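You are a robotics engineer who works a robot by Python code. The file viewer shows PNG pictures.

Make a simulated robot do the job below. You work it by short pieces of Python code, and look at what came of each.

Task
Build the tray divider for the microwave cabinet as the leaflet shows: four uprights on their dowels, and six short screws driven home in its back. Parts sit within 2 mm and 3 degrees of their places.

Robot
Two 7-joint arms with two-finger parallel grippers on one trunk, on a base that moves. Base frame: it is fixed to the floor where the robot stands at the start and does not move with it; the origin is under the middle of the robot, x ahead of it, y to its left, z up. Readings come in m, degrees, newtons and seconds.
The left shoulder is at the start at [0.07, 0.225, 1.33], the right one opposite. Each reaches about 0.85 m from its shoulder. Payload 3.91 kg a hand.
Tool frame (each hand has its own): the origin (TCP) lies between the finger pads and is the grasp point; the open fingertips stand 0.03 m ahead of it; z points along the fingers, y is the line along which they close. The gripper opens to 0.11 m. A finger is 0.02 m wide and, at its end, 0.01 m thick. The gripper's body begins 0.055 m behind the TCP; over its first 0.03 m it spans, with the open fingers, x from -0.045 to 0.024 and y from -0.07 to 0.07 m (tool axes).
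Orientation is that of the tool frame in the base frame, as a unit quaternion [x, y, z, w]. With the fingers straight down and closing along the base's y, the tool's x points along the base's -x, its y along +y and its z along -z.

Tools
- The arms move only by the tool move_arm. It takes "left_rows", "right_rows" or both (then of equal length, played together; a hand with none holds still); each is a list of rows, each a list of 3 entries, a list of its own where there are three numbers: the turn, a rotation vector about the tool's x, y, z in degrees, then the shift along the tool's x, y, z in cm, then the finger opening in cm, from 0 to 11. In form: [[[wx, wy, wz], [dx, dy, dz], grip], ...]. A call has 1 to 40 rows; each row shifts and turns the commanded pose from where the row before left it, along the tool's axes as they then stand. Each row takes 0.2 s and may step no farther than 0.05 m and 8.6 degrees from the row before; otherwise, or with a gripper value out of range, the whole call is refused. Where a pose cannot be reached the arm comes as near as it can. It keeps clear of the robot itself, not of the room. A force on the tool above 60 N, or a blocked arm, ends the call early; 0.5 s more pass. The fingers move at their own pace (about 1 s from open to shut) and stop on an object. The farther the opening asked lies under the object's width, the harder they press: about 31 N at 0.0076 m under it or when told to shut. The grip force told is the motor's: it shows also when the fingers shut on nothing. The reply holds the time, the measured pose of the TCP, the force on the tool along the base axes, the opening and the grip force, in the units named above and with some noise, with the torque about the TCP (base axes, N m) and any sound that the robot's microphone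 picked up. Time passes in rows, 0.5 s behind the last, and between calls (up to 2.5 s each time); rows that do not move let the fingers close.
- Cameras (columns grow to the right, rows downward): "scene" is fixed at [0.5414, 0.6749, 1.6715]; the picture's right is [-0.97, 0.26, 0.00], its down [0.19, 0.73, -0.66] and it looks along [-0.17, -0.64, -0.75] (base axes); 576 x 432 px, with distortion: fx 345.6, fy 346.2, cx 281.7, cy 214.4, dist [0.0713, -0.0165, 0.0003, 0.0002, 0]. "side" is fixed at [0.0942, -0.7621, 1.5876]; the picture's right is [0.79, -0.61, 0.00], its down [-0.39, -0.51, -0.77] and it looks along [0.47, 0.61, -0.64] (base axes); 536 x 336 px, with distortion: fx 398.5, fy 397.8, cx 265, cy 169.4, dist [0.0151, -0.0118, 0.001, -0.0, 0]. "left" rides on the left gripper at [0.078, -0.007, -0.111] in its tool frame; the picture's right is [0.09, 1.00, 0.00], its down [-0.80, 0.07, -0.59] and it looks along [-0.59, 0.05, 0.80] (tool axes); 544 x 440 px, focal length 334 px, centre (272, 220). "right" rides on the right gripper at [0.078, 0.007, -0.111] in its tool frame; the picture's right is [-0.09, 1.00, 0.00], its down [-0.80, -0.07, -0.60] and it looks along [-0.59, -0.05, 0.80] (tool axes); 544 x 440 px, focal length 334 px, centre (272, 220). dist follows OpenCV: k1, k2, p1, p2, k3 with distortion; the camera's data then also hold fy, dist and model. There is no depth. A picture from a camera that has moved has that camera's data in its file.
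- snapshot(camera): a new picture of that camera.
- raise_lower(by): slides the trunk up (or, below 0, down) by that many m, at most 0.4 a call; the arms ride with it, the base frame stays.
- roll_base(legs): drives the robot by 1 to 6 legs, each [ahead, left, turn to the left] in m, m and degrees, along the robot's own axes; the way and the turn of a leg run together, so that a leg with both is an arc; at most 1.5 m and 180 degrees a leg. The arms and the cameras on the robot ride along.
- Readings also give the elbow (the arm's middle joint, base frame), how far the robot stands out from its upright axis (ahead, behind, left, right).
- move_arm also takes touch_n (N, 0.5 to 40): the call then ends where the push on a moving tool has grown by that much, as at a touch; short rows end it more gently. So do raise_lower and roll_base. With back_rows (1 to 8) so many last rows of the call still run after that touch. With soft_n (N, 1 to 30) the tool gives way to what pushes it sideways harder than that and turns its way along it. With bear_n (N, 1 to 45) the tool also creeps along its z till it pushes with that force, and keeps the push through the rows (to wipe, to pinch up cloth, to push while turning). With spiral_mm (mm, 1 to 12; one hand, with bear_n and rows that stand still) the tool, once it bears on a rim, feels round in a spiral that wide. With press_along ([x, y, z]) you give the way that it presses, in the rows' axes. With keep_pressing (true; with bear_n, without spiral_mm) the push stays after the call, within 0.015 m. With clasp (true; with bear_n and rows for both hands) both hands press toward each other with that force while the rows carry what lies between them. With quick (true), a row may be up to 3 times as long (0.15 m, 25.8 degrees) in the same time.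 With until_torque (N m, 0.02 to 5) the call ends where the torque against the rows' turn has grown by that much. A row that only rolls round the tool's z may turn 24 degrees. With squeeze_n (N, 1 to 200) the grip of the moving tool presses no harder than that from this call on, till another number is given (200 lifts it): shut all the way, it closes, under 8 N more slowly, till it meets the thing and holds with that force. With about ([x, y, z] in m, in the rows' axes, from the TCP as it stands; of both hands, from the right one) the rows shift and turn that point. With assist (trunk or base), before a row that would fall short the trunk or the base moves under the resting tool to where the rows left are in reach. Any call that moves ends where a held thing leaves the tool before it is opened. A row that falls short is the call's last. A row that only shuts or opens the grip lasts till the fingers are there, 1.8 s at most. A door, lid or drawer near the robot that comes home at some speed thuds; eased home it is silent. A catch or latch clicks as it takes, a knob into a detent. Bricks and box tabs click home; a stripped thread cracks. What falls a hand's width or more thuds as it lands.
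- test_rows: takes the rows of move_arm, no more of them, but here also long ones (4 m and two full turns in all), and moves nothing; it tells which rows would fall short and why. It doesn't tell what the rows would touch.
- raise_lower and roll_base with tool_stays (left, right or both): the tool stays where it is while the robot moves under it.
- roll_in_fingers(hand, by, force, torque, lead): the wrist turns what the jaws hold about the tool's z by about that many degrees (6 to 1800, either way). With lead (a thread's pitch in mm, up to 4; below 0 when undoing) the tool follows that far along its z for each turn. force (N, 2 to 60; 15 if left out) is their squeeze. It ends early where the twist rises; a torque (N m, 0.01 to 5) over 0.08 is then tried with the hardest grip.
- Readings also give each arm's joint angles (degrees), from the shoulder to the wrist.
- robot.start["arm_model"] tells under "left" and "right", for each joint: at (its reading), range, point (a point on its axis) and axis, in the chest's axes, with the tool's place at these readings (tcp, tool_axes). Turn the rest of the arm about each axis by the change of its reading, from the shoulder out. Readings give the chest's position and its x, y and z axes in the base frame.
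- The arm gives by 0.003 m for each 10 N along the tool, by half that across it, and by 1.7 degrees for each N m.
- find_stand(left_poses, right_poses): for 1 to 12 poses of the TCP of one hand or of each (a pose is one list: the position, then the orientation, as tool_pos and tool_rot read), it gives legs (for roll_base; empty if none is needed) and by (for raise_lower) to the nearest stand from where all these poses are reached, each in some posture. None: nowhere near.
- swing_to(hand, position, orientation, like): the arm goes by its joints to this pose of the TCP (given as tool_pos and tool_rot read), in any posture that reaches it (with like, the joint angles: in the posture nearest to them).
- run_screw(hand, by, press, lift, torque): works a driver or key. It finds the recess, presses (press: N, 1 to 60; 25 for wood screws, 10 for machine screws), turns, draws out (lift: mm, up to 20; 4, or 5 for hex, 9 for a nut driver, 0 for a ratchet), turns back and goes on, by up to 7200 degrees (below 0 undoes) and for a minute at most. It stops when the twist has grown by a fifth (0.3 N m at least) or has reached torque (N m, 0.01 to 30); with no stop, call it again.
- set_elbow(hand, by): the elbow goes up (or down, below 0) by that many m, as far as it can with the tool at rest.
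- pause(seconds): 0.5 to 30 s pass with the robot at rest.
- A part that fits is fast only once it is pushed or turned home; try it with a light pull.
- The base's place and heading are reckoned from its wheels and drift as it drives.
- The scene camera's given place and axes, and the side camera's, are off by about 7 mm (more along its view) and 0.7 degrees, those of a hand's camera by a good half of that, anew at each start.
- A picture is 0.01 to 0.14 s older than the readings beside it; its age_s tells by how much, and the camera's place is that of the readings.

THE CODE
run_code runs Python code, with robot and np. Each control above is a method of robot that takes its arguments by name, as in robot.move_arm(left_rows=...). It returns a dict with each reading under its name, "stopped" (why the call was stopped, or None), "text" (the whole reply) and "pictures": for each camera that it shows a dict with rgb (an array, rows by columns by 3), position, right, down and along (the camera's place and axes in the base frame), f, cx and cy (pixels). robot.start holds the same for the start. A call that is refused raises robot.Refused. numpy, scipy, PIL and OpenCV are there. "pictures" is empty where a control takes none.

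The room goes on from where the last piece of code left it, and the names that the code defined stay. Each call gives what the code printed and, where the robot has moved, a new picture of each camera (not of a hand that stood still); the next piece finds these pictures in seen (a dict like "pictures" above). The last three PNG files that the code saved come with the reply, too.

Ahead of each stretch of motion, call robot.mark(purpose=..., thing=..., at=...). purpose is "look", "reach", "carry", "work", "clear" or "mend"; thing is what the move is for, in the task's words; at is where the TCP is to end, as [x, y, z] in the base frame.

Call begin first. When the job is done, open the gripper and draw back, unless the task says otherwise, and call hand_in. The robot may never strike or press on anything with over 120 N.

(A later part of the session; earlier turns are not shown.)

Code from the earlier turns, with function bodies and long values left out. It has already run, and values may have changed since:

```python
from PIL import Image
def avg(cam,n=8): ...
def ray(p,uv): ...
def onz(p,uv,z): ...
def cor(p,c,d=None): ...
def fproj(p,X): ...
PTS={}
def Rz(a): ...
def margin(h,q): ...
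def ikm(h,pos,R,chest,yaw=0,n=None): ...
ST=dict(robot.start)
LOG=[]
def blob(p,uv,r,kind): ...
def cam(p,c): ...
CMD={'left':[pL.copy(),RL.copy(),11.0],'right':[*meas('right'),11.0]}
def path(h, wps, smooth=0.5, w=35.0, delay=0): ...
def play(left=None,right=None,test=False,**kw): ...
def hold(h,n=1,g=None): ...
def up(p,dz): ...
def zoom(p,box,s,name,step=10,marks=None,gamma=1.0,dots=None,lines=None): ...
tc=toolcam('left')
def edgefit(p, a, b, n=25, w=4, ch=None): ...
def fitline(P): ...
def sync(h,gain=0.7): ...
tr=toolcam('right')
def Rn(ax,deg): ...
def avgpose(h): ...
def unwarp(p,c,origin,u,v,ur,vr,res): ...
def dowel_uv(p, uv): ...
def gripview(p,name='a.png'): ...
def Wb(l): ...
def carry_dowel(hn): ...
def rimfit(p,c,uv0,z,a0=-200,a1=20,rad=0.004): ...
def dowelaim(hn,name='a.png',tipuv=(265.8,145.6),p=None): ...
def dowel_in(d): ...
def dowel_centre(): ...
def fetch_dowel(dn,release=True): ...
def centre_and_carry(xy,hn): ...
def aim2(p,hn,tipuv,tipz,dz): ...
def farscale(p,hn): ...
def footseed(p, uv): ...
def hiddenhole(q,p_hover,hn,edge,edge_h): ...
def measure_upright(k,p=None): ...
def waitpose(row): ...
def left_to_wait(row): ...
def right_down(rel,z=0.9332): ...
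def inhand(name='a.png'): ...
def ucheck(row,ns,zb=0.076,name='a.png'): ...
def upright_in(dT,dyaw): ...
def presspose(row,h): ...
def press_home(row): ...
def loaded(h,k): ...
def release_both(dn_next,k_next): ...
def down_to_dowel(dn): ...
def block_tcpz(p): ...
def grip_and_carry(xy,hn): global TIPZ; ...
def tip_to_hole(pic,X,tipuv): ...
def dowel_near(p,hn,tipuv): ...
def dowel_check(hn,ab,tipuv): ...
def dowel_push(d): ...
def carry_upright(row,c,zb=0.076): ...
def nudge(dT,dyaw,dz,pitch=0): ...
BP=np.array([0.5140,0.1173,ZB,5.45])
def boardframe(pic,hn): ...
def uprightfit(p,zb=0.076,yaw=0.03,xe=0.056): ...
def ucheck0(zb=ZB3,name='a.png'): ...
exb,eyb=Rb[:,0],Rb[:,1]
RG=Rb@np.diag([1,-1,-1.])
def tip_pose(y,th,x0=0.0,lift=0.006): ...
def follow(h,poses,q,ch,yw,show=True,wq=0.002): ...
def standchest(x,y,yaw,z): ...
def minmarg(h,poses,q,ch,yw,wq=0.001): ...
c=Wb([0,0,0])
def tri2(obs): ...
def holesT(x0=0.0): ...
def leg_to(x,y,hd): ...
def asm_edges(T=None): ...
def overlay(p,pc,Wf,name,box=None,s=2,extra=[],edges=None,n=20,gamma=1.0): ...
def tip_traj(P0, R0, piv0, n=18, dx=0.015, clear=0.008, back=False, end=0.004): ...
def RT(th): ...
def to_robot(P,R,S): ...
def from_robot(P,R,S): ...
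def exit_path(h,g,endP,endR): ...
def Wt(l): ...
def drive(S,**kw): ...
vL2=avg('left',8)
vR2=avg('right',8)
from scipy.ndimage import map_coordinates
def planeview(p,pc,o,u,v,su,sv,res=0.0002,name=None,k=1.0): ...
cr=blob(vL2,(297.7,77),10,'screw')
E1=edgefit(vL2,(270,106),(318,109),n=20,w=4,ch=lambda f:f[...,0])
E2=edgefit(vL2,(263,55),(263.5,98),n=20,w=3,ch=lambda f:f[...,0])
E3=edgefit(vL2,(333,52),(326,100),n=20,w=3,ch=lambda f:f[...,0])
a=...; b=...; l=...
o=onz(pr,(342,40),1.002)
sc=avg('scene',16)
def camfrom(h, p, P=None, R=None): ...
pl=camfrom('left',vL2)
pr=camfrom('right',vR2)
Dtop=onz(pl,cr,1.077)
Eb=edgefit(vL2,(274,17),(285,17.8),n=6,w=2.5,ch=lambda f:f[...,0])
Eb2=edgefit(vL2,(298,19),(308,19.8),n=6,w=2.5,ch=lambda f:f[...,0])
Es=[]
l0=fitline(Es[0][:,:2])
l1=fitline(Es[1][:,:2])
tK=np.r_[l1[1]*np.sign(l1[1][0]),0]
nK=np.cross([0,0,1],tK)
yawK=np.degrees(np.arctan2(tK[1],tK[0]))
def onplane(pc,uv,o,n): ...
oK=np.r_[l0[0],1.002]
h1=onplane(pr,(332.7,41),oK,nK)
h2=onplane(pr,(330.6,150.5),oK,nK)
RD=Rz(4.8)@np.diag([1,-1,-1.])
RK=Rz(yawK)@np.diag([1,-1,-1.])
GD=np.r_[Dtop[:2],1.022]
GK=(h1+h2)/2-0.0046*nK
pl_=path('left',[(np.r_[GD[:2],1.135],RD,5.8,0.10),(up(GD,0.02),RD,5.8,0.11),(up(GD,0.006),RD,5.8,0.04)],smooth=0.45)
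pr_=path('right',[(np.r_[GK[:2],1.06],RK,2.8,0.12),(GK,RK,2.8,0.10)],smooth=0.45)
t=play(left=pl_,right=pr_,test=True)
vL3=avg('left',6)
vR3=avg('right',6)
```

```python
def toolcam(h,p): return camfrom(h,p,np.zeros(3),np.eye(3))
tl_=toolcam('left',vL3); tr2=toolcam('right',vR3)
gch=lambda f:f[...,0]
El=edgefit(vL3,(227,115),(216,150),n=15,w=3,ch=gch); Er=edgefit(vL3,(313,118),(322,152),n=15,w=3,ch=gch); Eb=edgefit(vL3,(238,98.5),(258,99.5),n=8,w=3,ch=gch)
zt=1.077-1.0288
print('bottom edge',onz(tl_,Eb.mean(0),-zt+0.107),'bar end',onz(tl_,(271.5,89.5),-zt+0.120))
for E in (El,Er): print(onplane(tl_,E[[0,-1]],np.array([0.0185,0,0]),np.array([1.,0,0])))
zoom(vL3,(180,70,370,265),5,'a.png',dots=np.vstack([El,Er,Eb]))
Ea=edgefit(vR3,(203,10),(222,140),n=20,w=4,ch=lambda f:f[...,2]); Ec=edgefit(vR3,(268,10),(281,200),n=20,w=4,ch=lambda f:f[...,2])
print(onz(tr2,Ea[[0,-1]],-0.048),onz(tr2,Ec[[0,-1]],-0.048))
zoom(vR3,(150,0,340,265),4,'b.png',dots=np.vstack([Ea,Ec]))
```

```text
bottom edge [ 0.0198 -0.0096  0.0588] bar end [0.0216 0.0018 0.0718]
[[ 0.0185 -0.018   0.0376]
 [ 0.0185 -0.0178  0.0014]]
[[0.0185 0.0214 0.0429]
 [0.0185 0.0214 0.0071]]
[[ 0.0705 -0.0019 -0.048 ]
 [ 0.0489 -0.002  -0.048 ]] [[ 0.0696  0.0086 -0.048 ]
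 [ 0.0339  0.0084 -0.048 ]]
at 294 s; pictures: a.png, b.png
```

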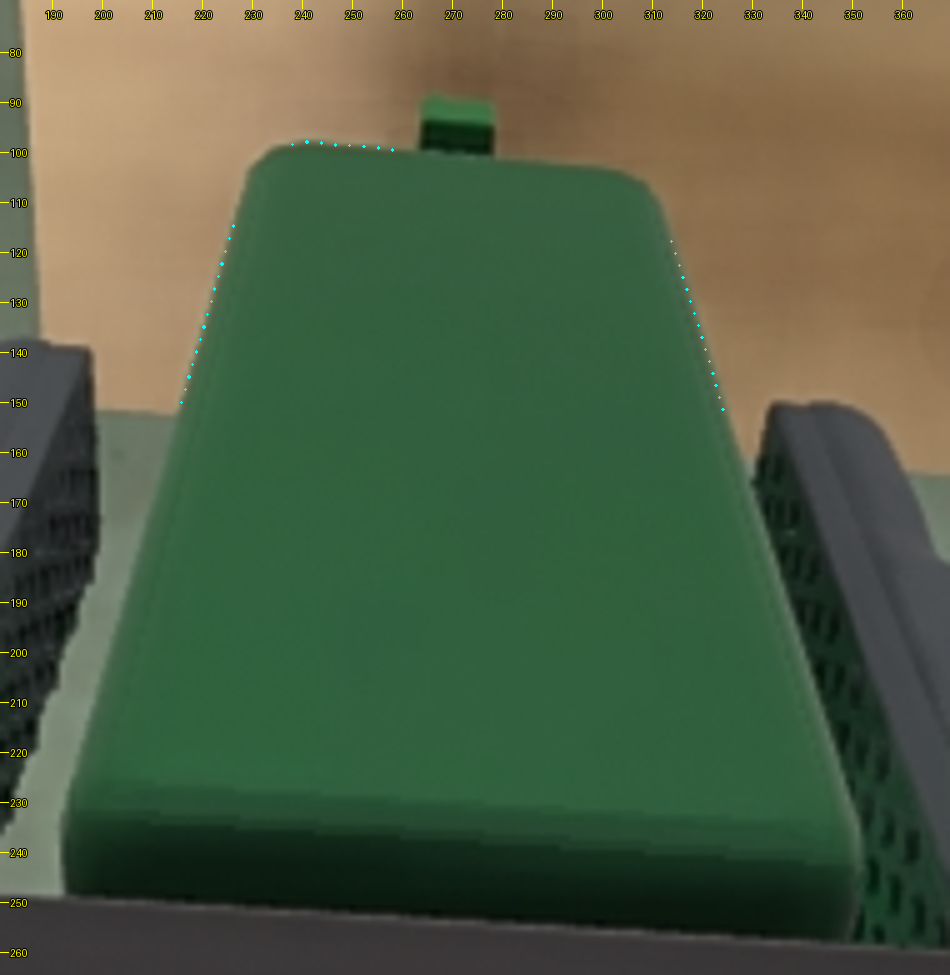

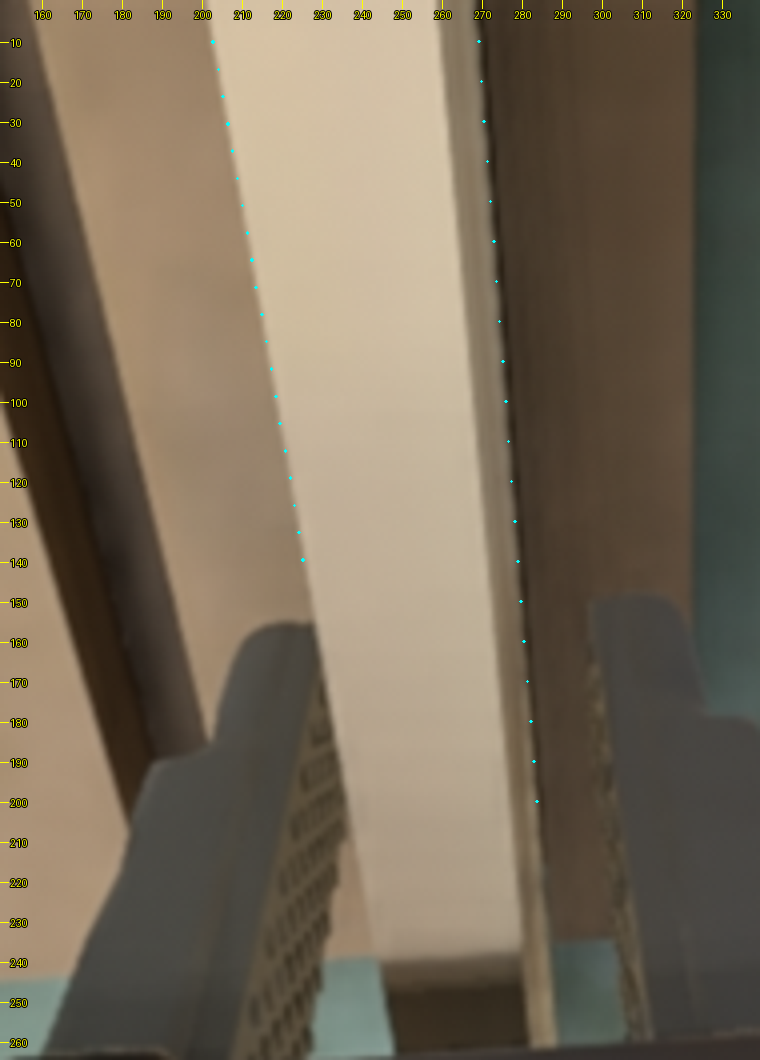

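```python
pL=CMD['left'][0]+RD@[0,0.0018,0]; pR=CMD['right'][0]+RK@[0,0.0024,0]
robot.mark(purpose='reach',thing='electric driver and back panel',at=up(pL,-0.007).tolist())
r=play(left=[(up(pL,-d),RD,5.4) for d in (0.003,0.005,0.007,0.009,0.011)],right=[(pR,RK,2.4)]*5,touch_n=3)
if r['stopped']: CMD['right'][:2]=pR,RK; sync('left',0.5)
print(avgpose('left'))
r=play(left=hold('left',1,0.0),right=hold('right',1,0.0))
```

```text
t=295.6 stopped=stopped in row 5 (left hand): the force on the tool changed by as much as was asked; the commanded pose now lies on the row's line, as far along as the tool got
 left pos [ 0.884  -0.3508  1.0214] err(mm) [1.2 0.6 4.4] rot err [-0.12  0.22 -0.21] F [-1.3, -1.1, -0.3] M [0.06, 0.04, 0.02] w 0.0538 gf 0.0 q [  93.   21. -126.   56.  -61.   21.  -14.]
 right pos [ 0.598  -0.5205  0.954 ] err(mm) [0.1 0.2 0. ] rot err [-0.24  0.33 -0.09] F [0.5, 0.5, 0.0] M [0.04, 0.01, 0.02] w 0.0238 gf 0.1 q [  89.   14. -124.   86.  -55.    1.  -55.]
  > left joints allow a turn about the tool's z of: [170.0, -210.0]
  > right joints allow a turn about the tool's z of: [240.0, -130.0]
  > stopped in row 5 (left hand): the force on the tool changed by as much as was asked; the commanded pose now lies on the row's line, as far along as the tool got
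(array([ 0.8849, -0.3507,  1.0211]), array([[ 0.9967,  0.0807, -0.0046],
       [ 0.0807, -0.9967, -0.0022],
       [-0.0047,  0.0019, -1.    ]]))
t=296.9 stopped=None
 left pos [ 0.8841 -0.3507  1.0215] err(mm) [-0.4  0.1  0.3] rot err [ 0.14 -0.59  0.09] F [1.0, 0.8, -0.7] M [0.11, -0.09, 0.02] w 0.0525 gf 31.2 q [  93.   21. -126.   56.  -61.   20.  -13.]
 right pos [ 0.5992 -0.5193  0.9552] err(mm) [1.3 1.4 1.2] rot err [-0.13  0.34  0.02] F [-0.9, 0.6, 1.2] M [0.08, -0.22, 0.1] w 0.0090 gf 30.9 q [  89.   14. -124.   86.  -55.    1.  -55.]
  > left joints allow a turn about the tool's z of: [170.0, -210.0]
  > right joints allow a turn about the tool's z of: [240.0, -130.0]
at 297 s; pictures: scene, right, left, side
```

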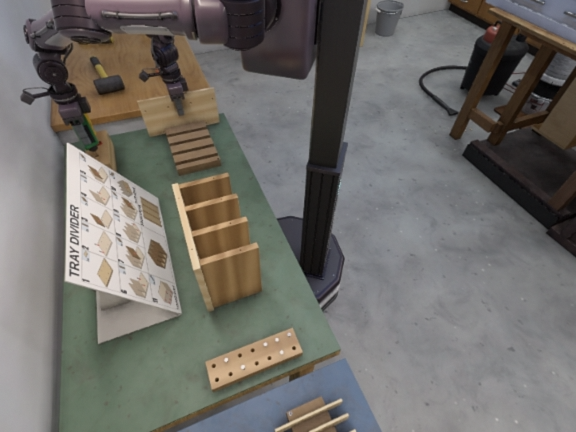

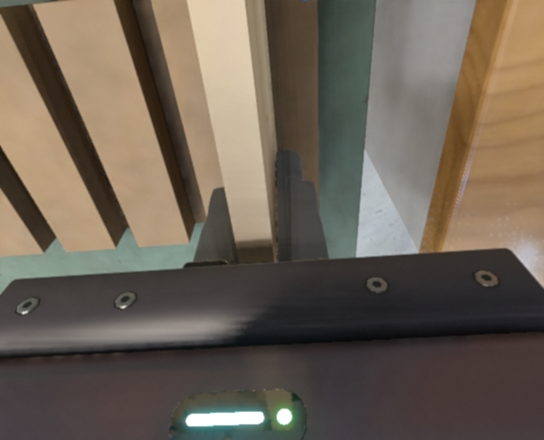

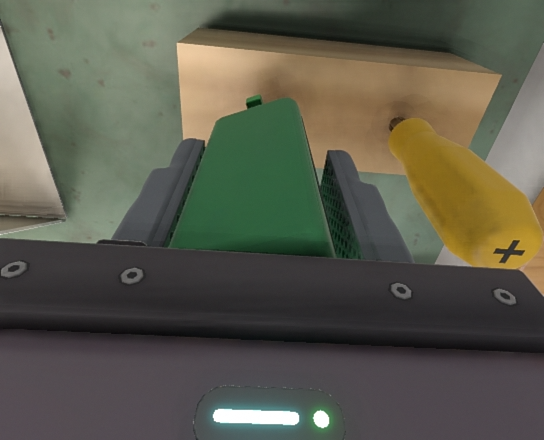

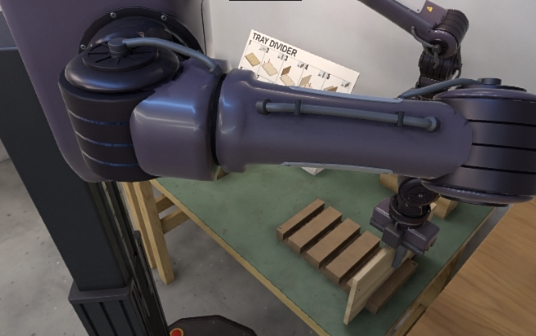

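```python
vL4=avg('left',6); t4=toolcam('left',vL4)
Eb=edgefit(vL4,(224,114.5),(244,108.5),n=8,w=3,ch=gch); Eb2=edgefit(vL4,(266,102),(286,97),n=8,w=3,ch=gch)
P=onz(t4,np.vstack([Eb,Eb2]),0.0515); l=fitline(P[:,:2]); print(l, np.degrees(np.arctan2(l[1][1],l[1][0])))
nn=np.array([l[1][1],-l[1][0]]); nn*=np.sign(nn[0]); print('face normal (tool)',nn,'dist',l[0]@nn,'bar',onz(t4,(253,96),0.0645))
zoom(vL4,(160,70,370,265),5,'a.png',dots=np.vstack([Eb,Eb2]))
print(LOG[-2]['text'][-600:]); print(LOG[-1]['text'][-400:])
```

```text
(array([ 0.0177, -0.0086]), array([0.3762, 0.9265])) 67.89885588780452
face normal (tool) [ 0.9265 -0.3762] dist 0.01961050844309272 bar [ 0.0196 -0.0074  0.0645]
-54.7]
right_elbow: [0.3997, -0.6521, 1.3829]
left joints allow a turn about the tool's z of: [170.0, -210.0]
right joints allow a turn about the tool's z of: [240.0, -130.0]
trunk travel left (down, up): [-0.897, 0.043]
robot x, y, heading: [0.2411, -0.2172, -32.3]
stands out: [0.7, 0.265, 0.396, 0.358]
chest position: [0.2475, -0.2213, 1.4033]
chest axes: [[0.8475, -0.5308, -0.0051], [0.5308, 0.8475, -0.0005], [0.0046, -0.0023, 1.0]]
stopped in row 5 (left hand): the force on the tool changed by as much as was asked; the commanded pose now lies on the row's line, as far along as the tool got
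829]
left joints allow a turn about the tool's z of: [170.0, -210.0]
right joints allow a turn about the tool's z of: [240.0, -130.0]
trunk travel left (down, up): [-0.897, 0.043]
robot x, y, heading: [0.2411, -0.2172, -32.3]
stands out: [0.699, 0.265, 0.397, 0.357]
chest position: [0.2465, -0.2198, 1.4013]
chest axes: [[0.8475, -0.5307, -0.0049], [0.5307, 0.8476, -0.0009], [0.0046, -0.0018, 1.0]]
at 297 s; pictures: a.png
```

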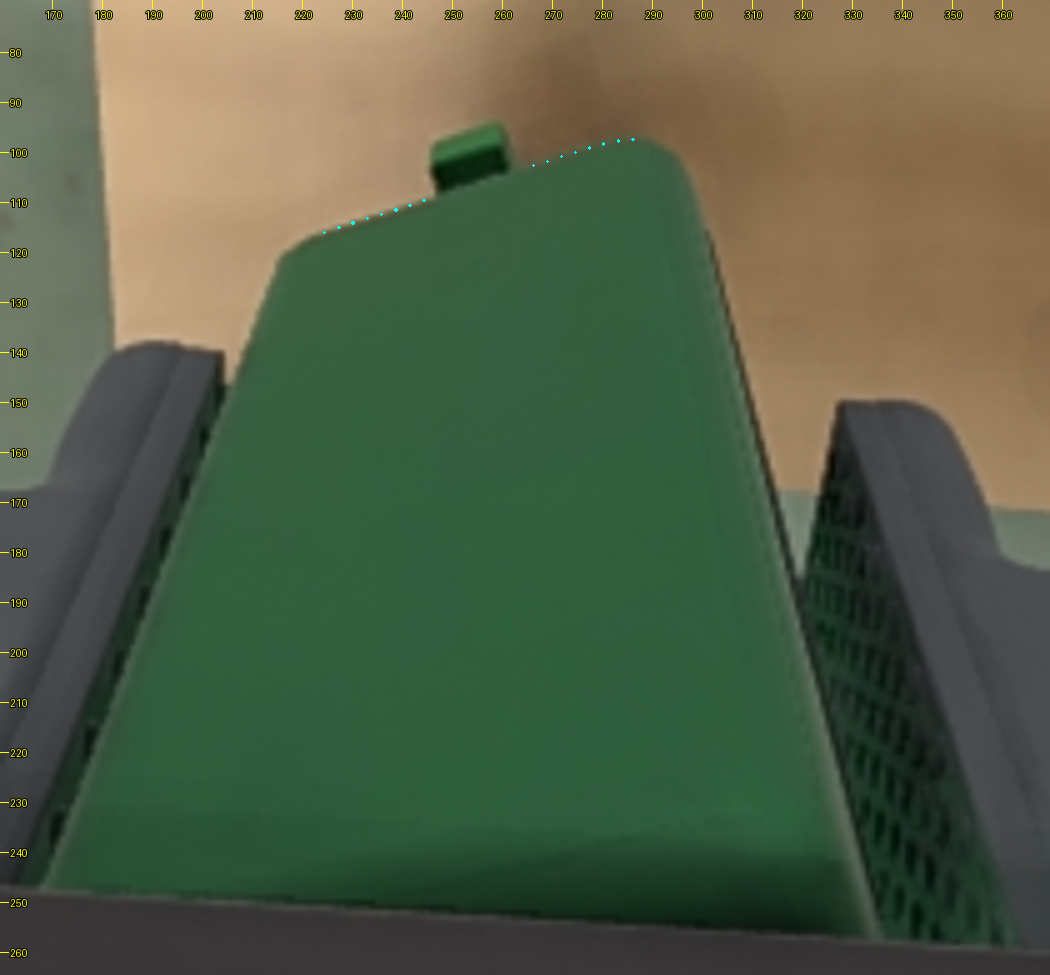

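```python
p0,R0,_=CMD['left']; R1=Rz(22.1)@R0
robot.mark(purpose='mend',thing='electric driver',at=up(p0,0.001).tolist())
pl_=path('left',[(up(p0,0.0008),None,5.9,0.1,0.6),(None,R1,5.9,0.1)],smooth=0.3)
r=play(left=pl_+[(pl_[-1][0],R1,0.0)])
vL4=avg('left',6); t4=toolcam('left',vL4)
```

```text
t=300.4 stopped=None
 left pos [ 0.8812 -0.3503  1.0228] err(mm) [-3.3  0.5  0.8] rot err [-0.18 -0.03  0.  ] F [-1.0, 1.0, 0.4] M [0.02, -0.01, -0.01] w 0.0420 gf 31.0 q [  90.   22. -119.   55.  -65.   16.    5.]
  > left joints allow a turn about the tool's z of: [190.0, -180.0]
at 300 s; pictures: scene, left, side
```

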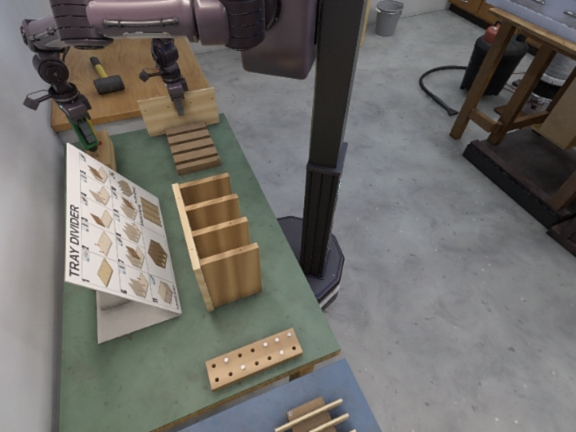

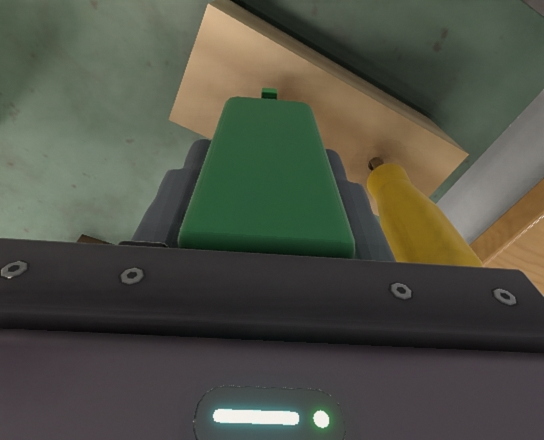

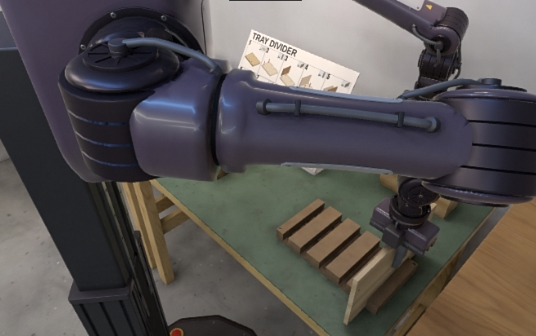

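```python
Eb=edgefit(vL4,(238,97),(256,98),n=8,w=3,ch=gch); Eb2=edgefit(vL4,(282,100),(302,101.5),n=8,w=3,ch=gch)
P=onz(t4,np.vstack([Eb,Eb2]),0.0527); l=fitline(P[:,:2]); print(l,'bar',onz(t4,(269.5,87.7),0.0657))
El=edgefit(vL4,(222,112),(211,138),n=15,w=3,ch=gch); Er=edgefit(vL4,(315,116),(323,145),n=15,w=3,ch=gch)
for E in (El,Er): print(onplane(t4,E[[0,-1]],np.array([0.0205,0,0]),np.array([1.,0,0])))
DRVREF=dict(p=vL4,pose=avgpose('left'),cmd=[a.copy() if hasattr(a,'copy') else a for a in CMD['left']],S=tuple(ST['robot x, y, heading']))
HL={'u%d'%i:np.array([0.109,(i-1.5)*0.081,0.090]) for i in range(4)}; HL['bl']=np.array([0.109,0.081,-0.0075]); HL['br']=np.array([0.109,-0.081,-0.0075])
RB=np.c_[-eyb,[0,0,-1],exb]
for d,dy,hd in [(0.475,0,0),(0.44,0,0),(0.41,0,0),(0.41,-0.02,0),(0.38,0,0),(0.41,0,-5),(0.41,0.02,-8)]:
    b=c-d*exb+dy*eyb; chx=np.array([b[0]+.005,b[1],1.41]); yw_=BP[3]+hd; ms=[]
    for k in HL:
        q,e,el=ikm('left',up(Wt(HL[k]),0.185),RG,chx,yw_); ms.append(round(margin('left',q)) if e<0.001 else -round(e*1000))
    m2=[]
    for k in ['s_r0','s_l4','s_r5']:
        q,e,el=ikm('left',up(PTS[k],0.15),RG,chx,yw_); m2.append(round(margin('left',q)) if e<0.001 else -round(e*1000))
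    q,e,el=ikm('right',Wt([0.1045,0,0.082]),RB,chx,yw_)
    print(d,dy,hd,ms,m2,round(margin('right',q)),q.round(0),el.round(2))
```

```text
(array([0.0224, 0.0009]), array([-0.0052,  1.    ])) bar [0.024  0.0006 0.0657]
[[ 0.0205 -0.0197  0.0351]
 [ 0.0205 -0.0198  0.0064]]
[[0.0205 0.0205 0.0389]
 [0.0205 0.0206 0.0081]]
0.475 0 0 [7, 20, 19, 17, 15, -1] [17, 18, 18] 26 [ -4.   3. -54.  89.  54.   4. -86.] [ 0.13 -0.15  1.11]
0.44 0 0 [10, 22, 20, 17, 17, 7] [16, 17, 18] 27 [-10.   4. -54.  93.  54.   8. -89.] [ 0.13 -0.15  1.11]
0.41 0 0 [12, 23, 21, 17, 17, 11] [16, 17, 18] 27 [-15.   4. -54.  96.  54.  11. -91.] [ 0.13 -0.15  1.12]
0.41 -0.02 0 [16, 22, 20, 16, 17, 15] [15, 17, 18] 24 [-14.   1. -56.  93.  56.  12. -92.] [ 0.14 -0.16  1.12]
0.38 0 0 [14, 23, 21, 17, 18, 15] [15, 17, 17] 28 [-20.   5. -55.  99.  54.  15. -93.] [ 0.14 -0.15  1.12]
0.41 0 -5 [18, 22, 19, 15, 16, 19] [15, 16, 17] 27 [-12.   4. -58.  94.  53.  10. -91.] [ 0.13 -0.15  1.11]
0.41 0.02 -8 [18, 22, 19, 15, 16, 19] [14, 16, 17] 29 [-11.   6. -59.  95.  51.   8. -89.] [ 0.12 -0.14  1.11]
at 300 s; pictures: none, as the robot has not moved
```

```python
b=c-0.41*exb; S3=(b[0],b[1],BP[3]-5); S2n=tuple(ST['robot x, y, heading'])
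TIPT=np.array([0.0024,0.0004,0.147])
tl,tlR=from_robot(*to_robot(np.array([0.565,0.122,1.27]),RG,S3),S2n)
tr_,trR=from_robot(*to_robot(np.array([0.525,-0.17,1.085]),RB,S3),S2n)
print(tl,tr_)
sync('right',0.5)
pL,RL_,_=CMD['left']; pR,RR_,_=CMD['right']
pl_=path('left',[(up(pL,0.07),None,0.0,0.06),(up(pL,0.10),None,0.0,0.12),(tl,tlR,0.0,0.12)],smooth=0.6,w=30)
pr_=path('right',[(up(pR,0.04),None,0.0,0.06),(up(pR,0.11),None,0.0,0.12),(tr_,trR,0.0,0.12)],smooth=0.6,w=32)
def corners(P,R): return np.array([P+R@[x,0,z] for x in(-.135,.135) for z in(-.048,.097)])
n=max(len(pl_),len(pr_))
for i in range(0,n,3):
    a=pl_[min(i,len(pl_)-1)]; b_=pr_[min(i,len(pr_)-1)]; C_=corners(*b_[:2]); tip=a[0]+a[1]@TIPT
    print(i,'tip',tip.round(2),'panel min z %.3f'%C_[:,2].min(),'dist %.2f'%np.linalg.norm(C_[:,:2]-tip[:2],axis=1).min(),C_[:,:2].min(0).round(2),C_[:,:2].max(0).round(2))
t=play(left=pl_,right=pr_,test=True)
```

```text
[ 0.6509 -0.4289  1.27  ] [ 0.4593 -0.6528  1.085 ]
0 tip [ 0.89 -0.35  0.88] panel min z 0.858 dist 0.22 [ 0.46 -0.53] [ 0.73 -0.51]
3 tip [ 0.89 -0.35  0.9 ] panel min z 0.886 dist 0.22 [ 0.46 -0.53] [ 0.73 -0.51]
6 tip [ 0.89 -0.35  0.94] panel min z 0.944 dist 0.22 [ 0.46 -0.53] [ 0.73 -0.51]
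9 tip [ 0.87 -0.36  0.99] panel min z 0.953 dist 0.22 [ 0.45 -0.54] [ 0.73 -0.52]
12 tip [ 0.81 -0.38  1.02] panel min z 0.939 dist 0.22 [ 0.43 -0.6 ] [ 0.73 -0.49]
15 tip [ 0.76 -0.4   1.06] panel min z 0.938 dist 0.23 [ 0.42 -0.65] [ 0.71 -0.48]
18 tip [ 0.7  -0.41  1.09] panel min z 0.950 dist 0.18 [ 0.42 -0.69] [ 0.67 -0.48]
21 tip [ 0.65 -0.43  1.12] panel min z 0.974 dist 0.10 [ 0.44 -0.72] [ 0.63 -0.48]
24 tip [ 0.65 -0.43  1.12] panel min z 1.008 dist 0.10 [ 0.45 -0.76] [ 0.59 -0.49]
27 tip [ 0.65 -0.43  1.12] panel min z 1.049 dist 0.12 [ 0.39 -0.79] [ 0.6 -0.5]
30 tip [ 0.65 -0.43  1.12] panel min z 1.084 dist 0.15 [ 0.36 -0.82] [ 0.61 -0.51]
32 rows; every row is in reach
at 300 s; pictures: scene, side
```

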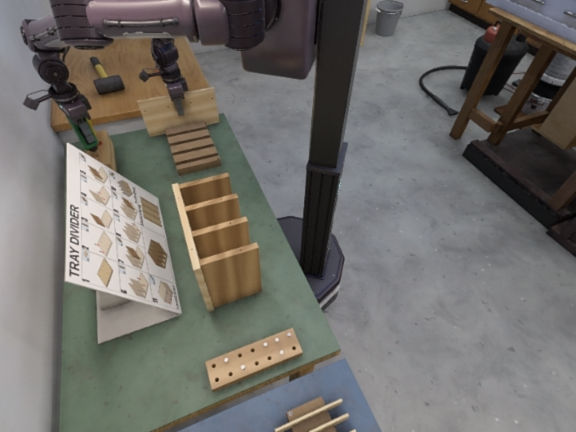

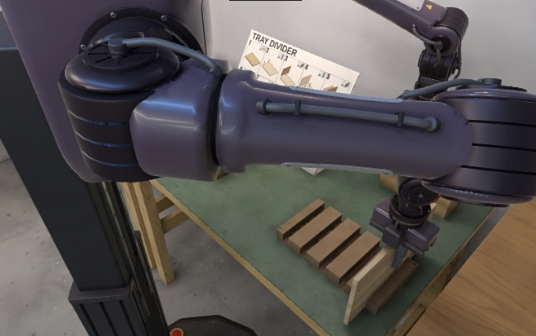

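```python
pr_=path('right',[(up(pR,0.04),None,0.0,0.06),(up(pR,0.135),None,0.0,0.13),(tr_,trR,0.0,0.12)],smooth=0.6,w=32)
t=play(left=pl_,right=pr_,test=True)
if 'every row' in t['text']:
    robot.mark(purpose='carry',thing='electric driver and back panel',at=tr_.tolist())
    r=play(left=pl_[:8],right=pr_[:8])
    vL5=avg('left',3); sc5=avg('scene',4); sd5=avg('side',4); P5=avgpose('left')
    if not r['stopped'] and -6<r['left_wrist_force'][2]<-0.8 and -5<r['right_wrist_force'][2]<-1:
        r=play(left=pl_[8:],right=pr_[8:])
zoom(vL5,(150,0,400,200),4,'a.png')
```

```text
32 rows; every row is in reach
t=302.4 stopped=None
 left pos [ 0.8797 -0.3502  1.1016] err(mm) [-4.6  0.6  0.8] rot err [ 0.01 -0.34  0.14] F [0.0, 0.1, -2.9] M [-0.02, 0.01, -0.01] w 0.0420 gf 30.7 q [  99.   26. -116.   62.  -73.   17.    6.]
 right pos [ 0.598  -0.519   1.0751] err(mm) [-0.4  1.6  1.1] rot err [-0.25  0.36 -0.03] F [0.4, -0.2, -1.8] M [-0.01, -0.03, 0.0] w 0.0090 gf 31.1 q [ 102.   20. -116.   98.  -67.    8.  -50.]
  > left joints allow a turn about the tool's z of: [190.0, -170.0]
  > right joints allow a turn about the tool's z of: [230.0, -140.0]
t=308.3 stopped=None
 left pos [ 0.6487 -0.429   1.2673] err(mm) [-2.2 -0.1 -2.7] rot err [ 0.22 -0.05  0.34] F [0.7, 0.0, -3.2] M [0.02, -0.01, 0.02] w 0.0420 gf 31.0 q [ 130.   15. -115.  100.  -70.   36.   -3.]
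 right pos [ 0.4589 -0.6529  1.0855] err(mm) [-0.4 -0.1  0.5] rot err [-0.18 -0.02 -0.06] F [0.0, -0.3, -2.2] M [0.01, 0.06, 0.01] w 0.0090 gf 30.3 q [  28.   65. -106.  116.   84.  -11.  -49.]
  > left joints allow a turn about the tool's z of: [190.0, -180.0]
  > right joints allow a turn about the tool's z of: [220.0, -120.0]
at 308 s; pictures: scene, right, left, side, a.png
```

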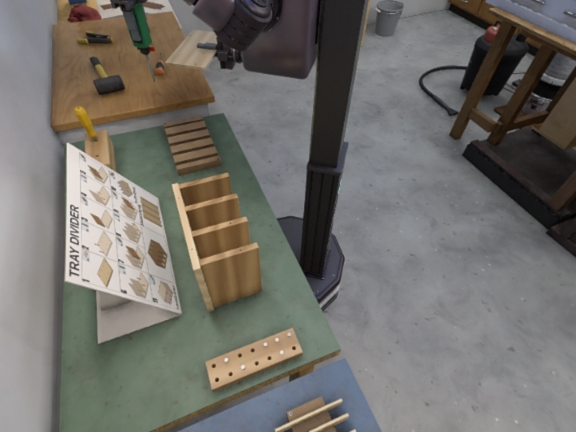

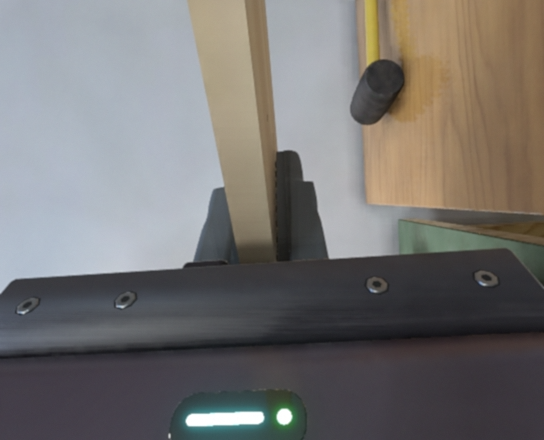

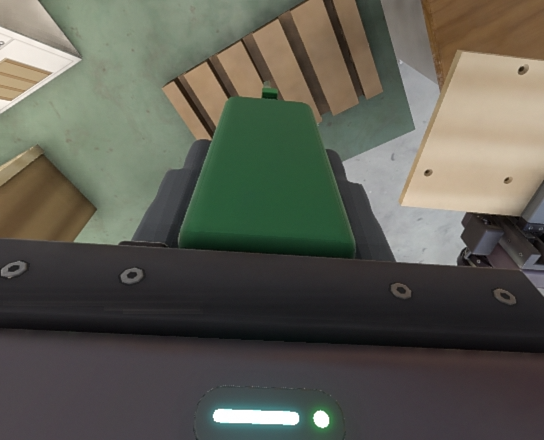

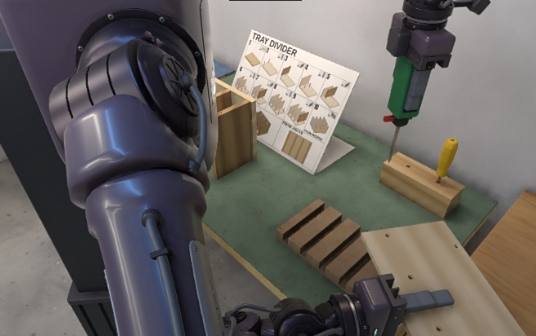

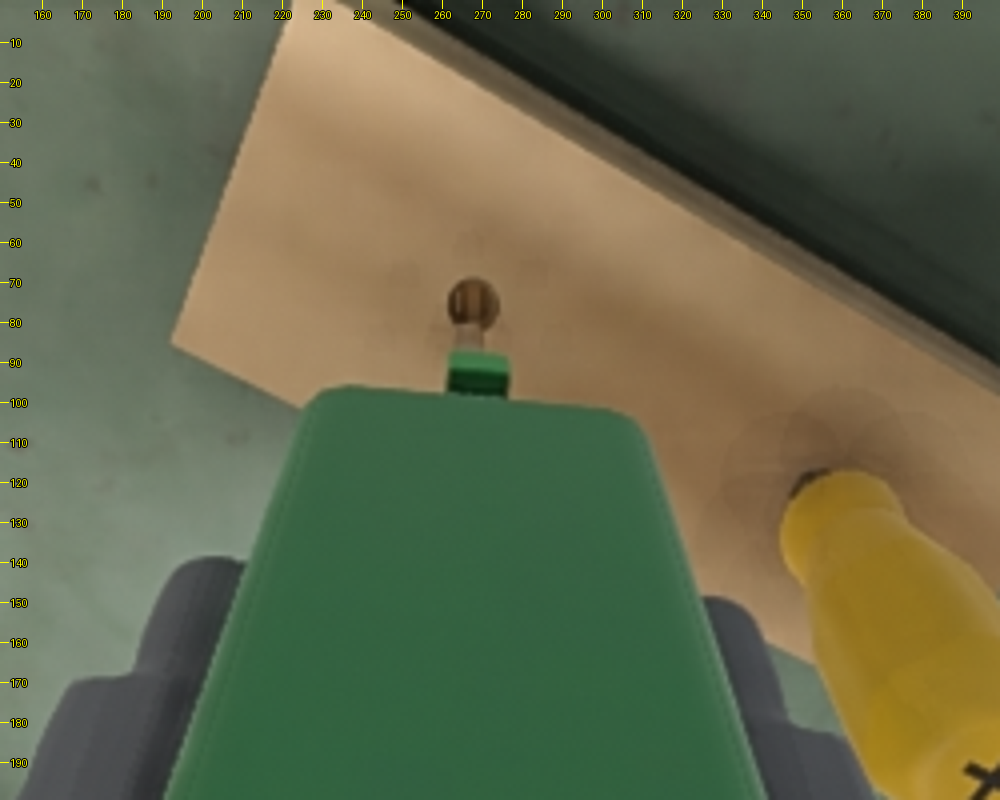

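```python
sync('left',1.0); sync('right',1.0)
vL6=avg('left',8); sd6=avg('side',8); sc6=avg('scene',8)
zoom(vL6,(245,60,295,110),18,'a.png',step=5); zoom(sd6,(370,50,440,175),8,'b.png'); zoom(sc6,(120,0,175,95),10,'c.png')
```

```text
at 308 s; pictures: a.png, b.png, c.png
```

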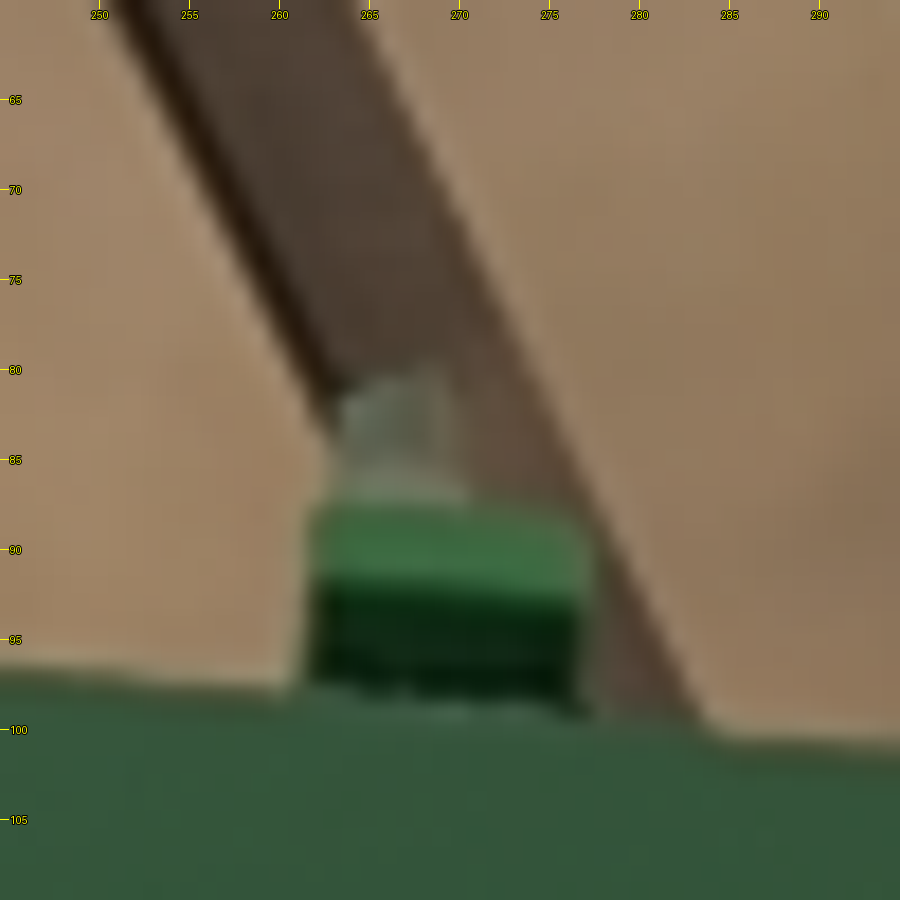

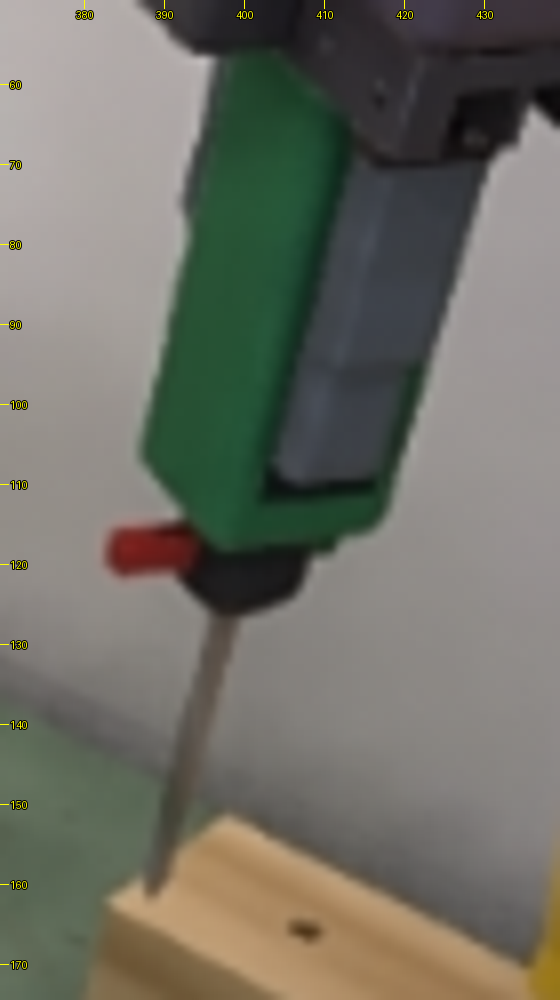

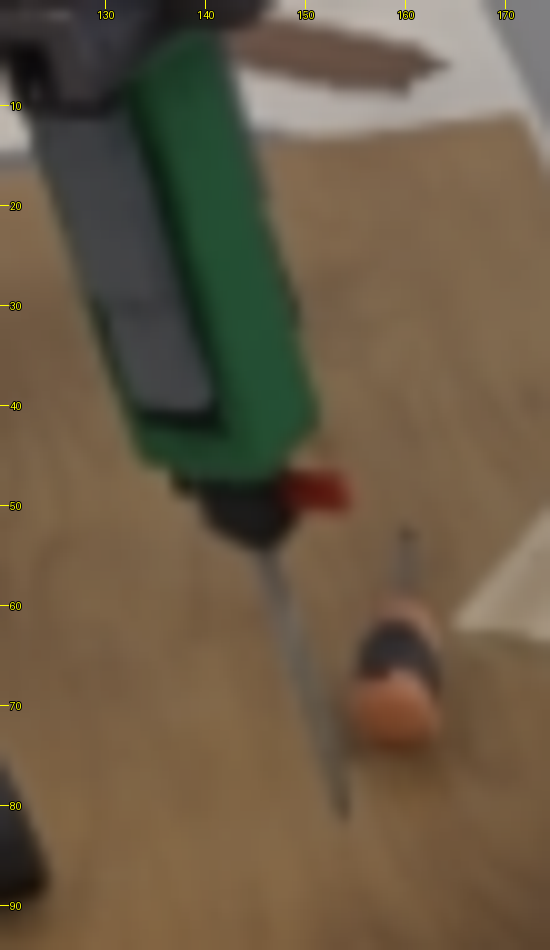

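```python
S=cam(sd6,'side'); C=cam(sc6,'scene')
tp=tri2([(S,(388.3,161.6)),(C,(153.9,81.6))]); br=tri2([(S,(383.5,118.4)),(C,(154,48.6))]); print(tp,br, 'TCP',CMD['left'][0])
t6=toolcam('left',vL6)
for z in (0.155,0.16,0.165): print(z,onz(t6,(266.3,80.3),z))
print(P5[0], onz(toolcam('left',vL5),(267.6,75.3),P5[0][2]-0.92))
```

```text
(array([ 0.6498, -0.426 ,  1.1025]), [array([-0.,  0.]), array([-0., -0.])]) (array([ 0.6211, -0.4137,  1.2058]), [array([-0.2,  0.2]), array([-0.1, -0.1])]) TCP [ 0.6485 -0.429   1.2677]
0.155 [ 0.0055 -0.0004  0.155 ]
0.16 [ 0.0042 -0.0004  0.16  ]
0.165 [ 0.003  -0.0003  0.165 ]
[ 0.8807 -0.3494  1.1013] [0.003  0.0006 0.1813]
at 308 s; pictures: none, as the robot has not moved
```

```python
TIPT=np.array([0.0028,-0.0003,0.165])
robot.mark(purpose='carry',thing='back panel',at=[0.525,-0.17,1.085])
r=drive(S3)
vL7=avg('left',8); vR7=avg('right',4)
overlay(vL7,camfrom('left',vL7),Wt,'a.png',box=(0,0,544,260),s=2.5,extra=[Wt(HL[k]-[0.009,0,0]) for k in HL])
```

```text
t=311.0 stopped=None
 left pos [0.5632 0.1108 1.2681] err(mm) [ 0.5 -6.3  0.4] rot err [ 0.09 -0.32 -0.22] F [0.2, -0.3, -3.0] M [-0.02, 0.01, 0.0] w 0.0420 gf 31.0 q [ 130.   15. -115.  100.  -70.   36.   -3.]
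 right pos [ 0.5202 -0.1775  1.0857] err(mm) [-0.4 -3.9  0.9] rot err [ 0.03 -0.06 -0.04] F [0.3, 0.3, -1.3] M [0.02, 0.05, 0.02] w 0.0090 gf 31.5 q [  28.   65. -106.  117.   84.  -11.  -49.]
(0.1049, 0.0817, -0.4) [0.1091, 0.0768, 1.4024]
at 311 s; pictures: scene, right, left, side, a.png
```

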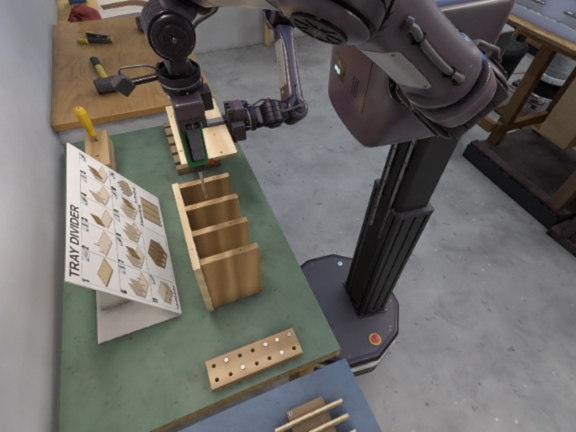

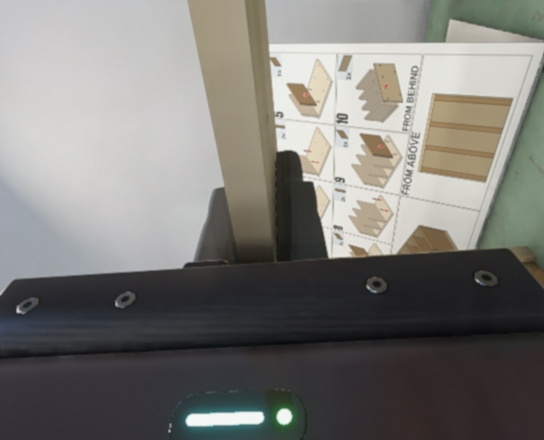

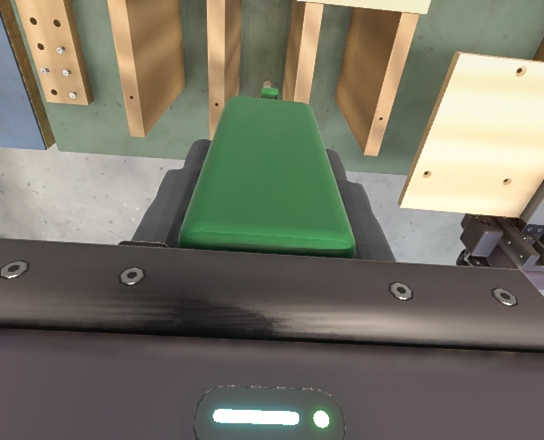

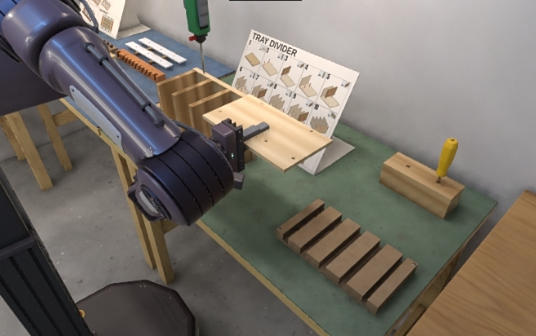

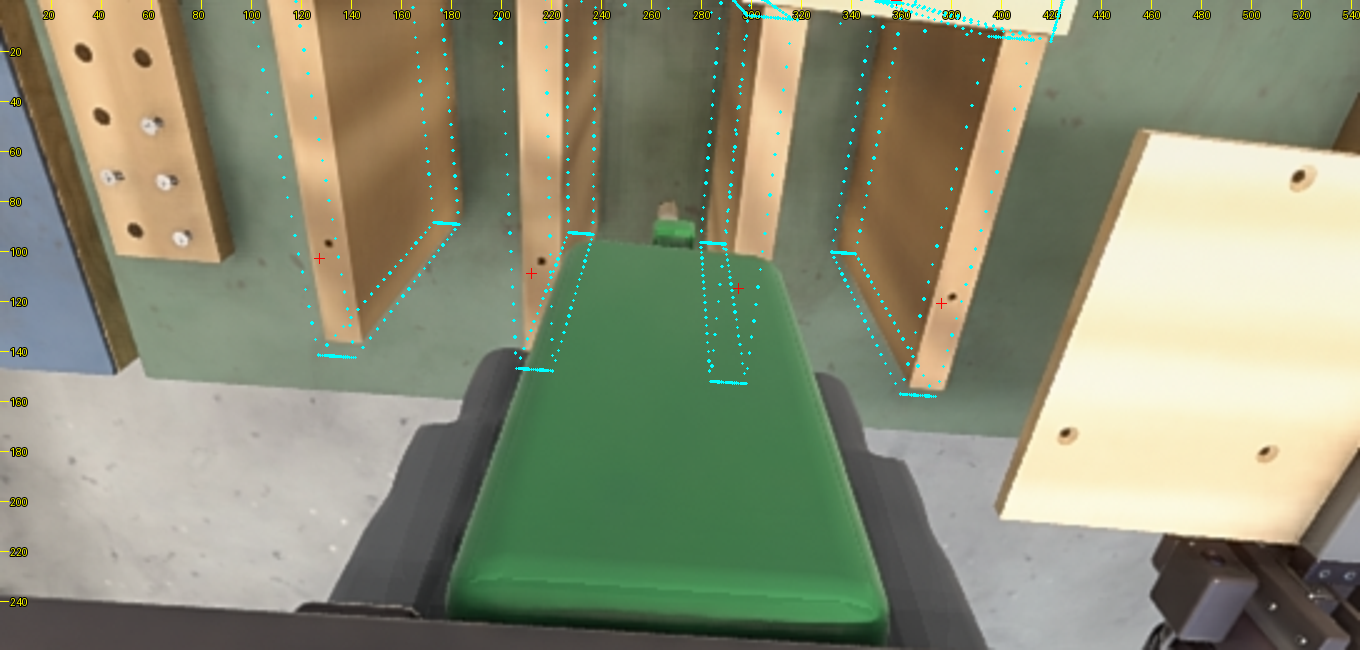

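```python
ZA=1.0505
def fit2d(L,Wd):
    # L: local 2D (u along ex: far +, v along ey), Wd: world xy -> (origin xy, yaw deg, residuals mm)
    L=np.array(L);Wd=np.array(Wd)[:,:2]; a=L-L.mean(0); b=Wd-Wd.mean(0); th=np.arctan2((a[:,0]*b[:,1]-a[:,1]*b[:,0]).sum(),(a*b).sum()); R=Rz(np.degrees(th))[:2,:2]
    o=Wd.mean(0)-R@L.mean(0); return o,np.degrees(th),((Wd-(L@R.T+o))*1000).round(2)
# face frame: origin in the middle of the row of four holes
HF={'u%d'%i:np.array([0,(i-1.5)*0.081]) for i in range(4)}; HF['bl']=np.array([0.0975,0.081]); HF['br']=np.array([0.0975,-0.081])
pl=camfrom('left',vL7)
UA={k:blob(vL7,u,3.2,'hole') for k,u in {'u3':(131,96.5),'u2':(216,104),'u0':(380.3,118)}.items()}
XA={k:onz(pl,u,ZA) for k,u in UA.items()}; print(UA,XA)
oA,yA,res=fit2d([HF[k] for k in XA],list(XA.values())); print(oA,yA,res)
zoom(vL7,(415,160,440,185),20,'a.png',step=5); zoom(vL7,(505,58,535,83),20,'b.png',step=5); zoom(vL7,(120,85,142,107),20,'c.png',step=5,marks=[UA['u3']])
E=edgefit(vL7,(325,5.5),(395,11),n=20,w=3,ch=lambda f:f[...,2]); Pw=onz(pl,E,ZA); print(((Pw[:,:2]-oA)@Rz(yA)[:2,:2]).round(4)[[0,10,-1]])
for a,b_ in [((132,135.5),(142,136)),((365,154.5),(375,155))]:
    E=edgefit(vL7,a,b_,n=6,w=3); Pw=onz(pl,E,ZA); print(((Pw[:,:2]-oA)@Rz(yA)[:2,:2]).mean(0).round(4))
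print(CMD['right'][0],CMD['right'][1])
```

```text
{'u3': array([131.0352,  96.961 ]), 'u2': array([216.0402, 104.0432]), 'u0': array([380.4029, 118.2187])} {'u3': array([0.5186, 0.2351, 1.0505]), 'u2': array([0.5254, 0.155 , 1.0505]), 'u0': array([ 0.5386, -0.0058,  1.0505])}
[0.5286 0.1147] 4.724356962424449 [[-0.02 -0.63]
 [ 0.1   0.03]
 [-0.08  0.6 ]]
[[ 0.0895 -0.0495]
 [ 0.0895 -0.0802]
 [ 0.0894 -0.1081]]
[-0.0394  0.1212]
[-0.0397 -0.1208]
[ 0.52   -0.1781  1.0859] [[ 0.0772  0.0013  0.997 ]
 [-0.997  -0.0023  0.0772]
 [ 0.0024 -1.      0.0011]]
at 311 s; pictures: a.png, b.png, c.png
```

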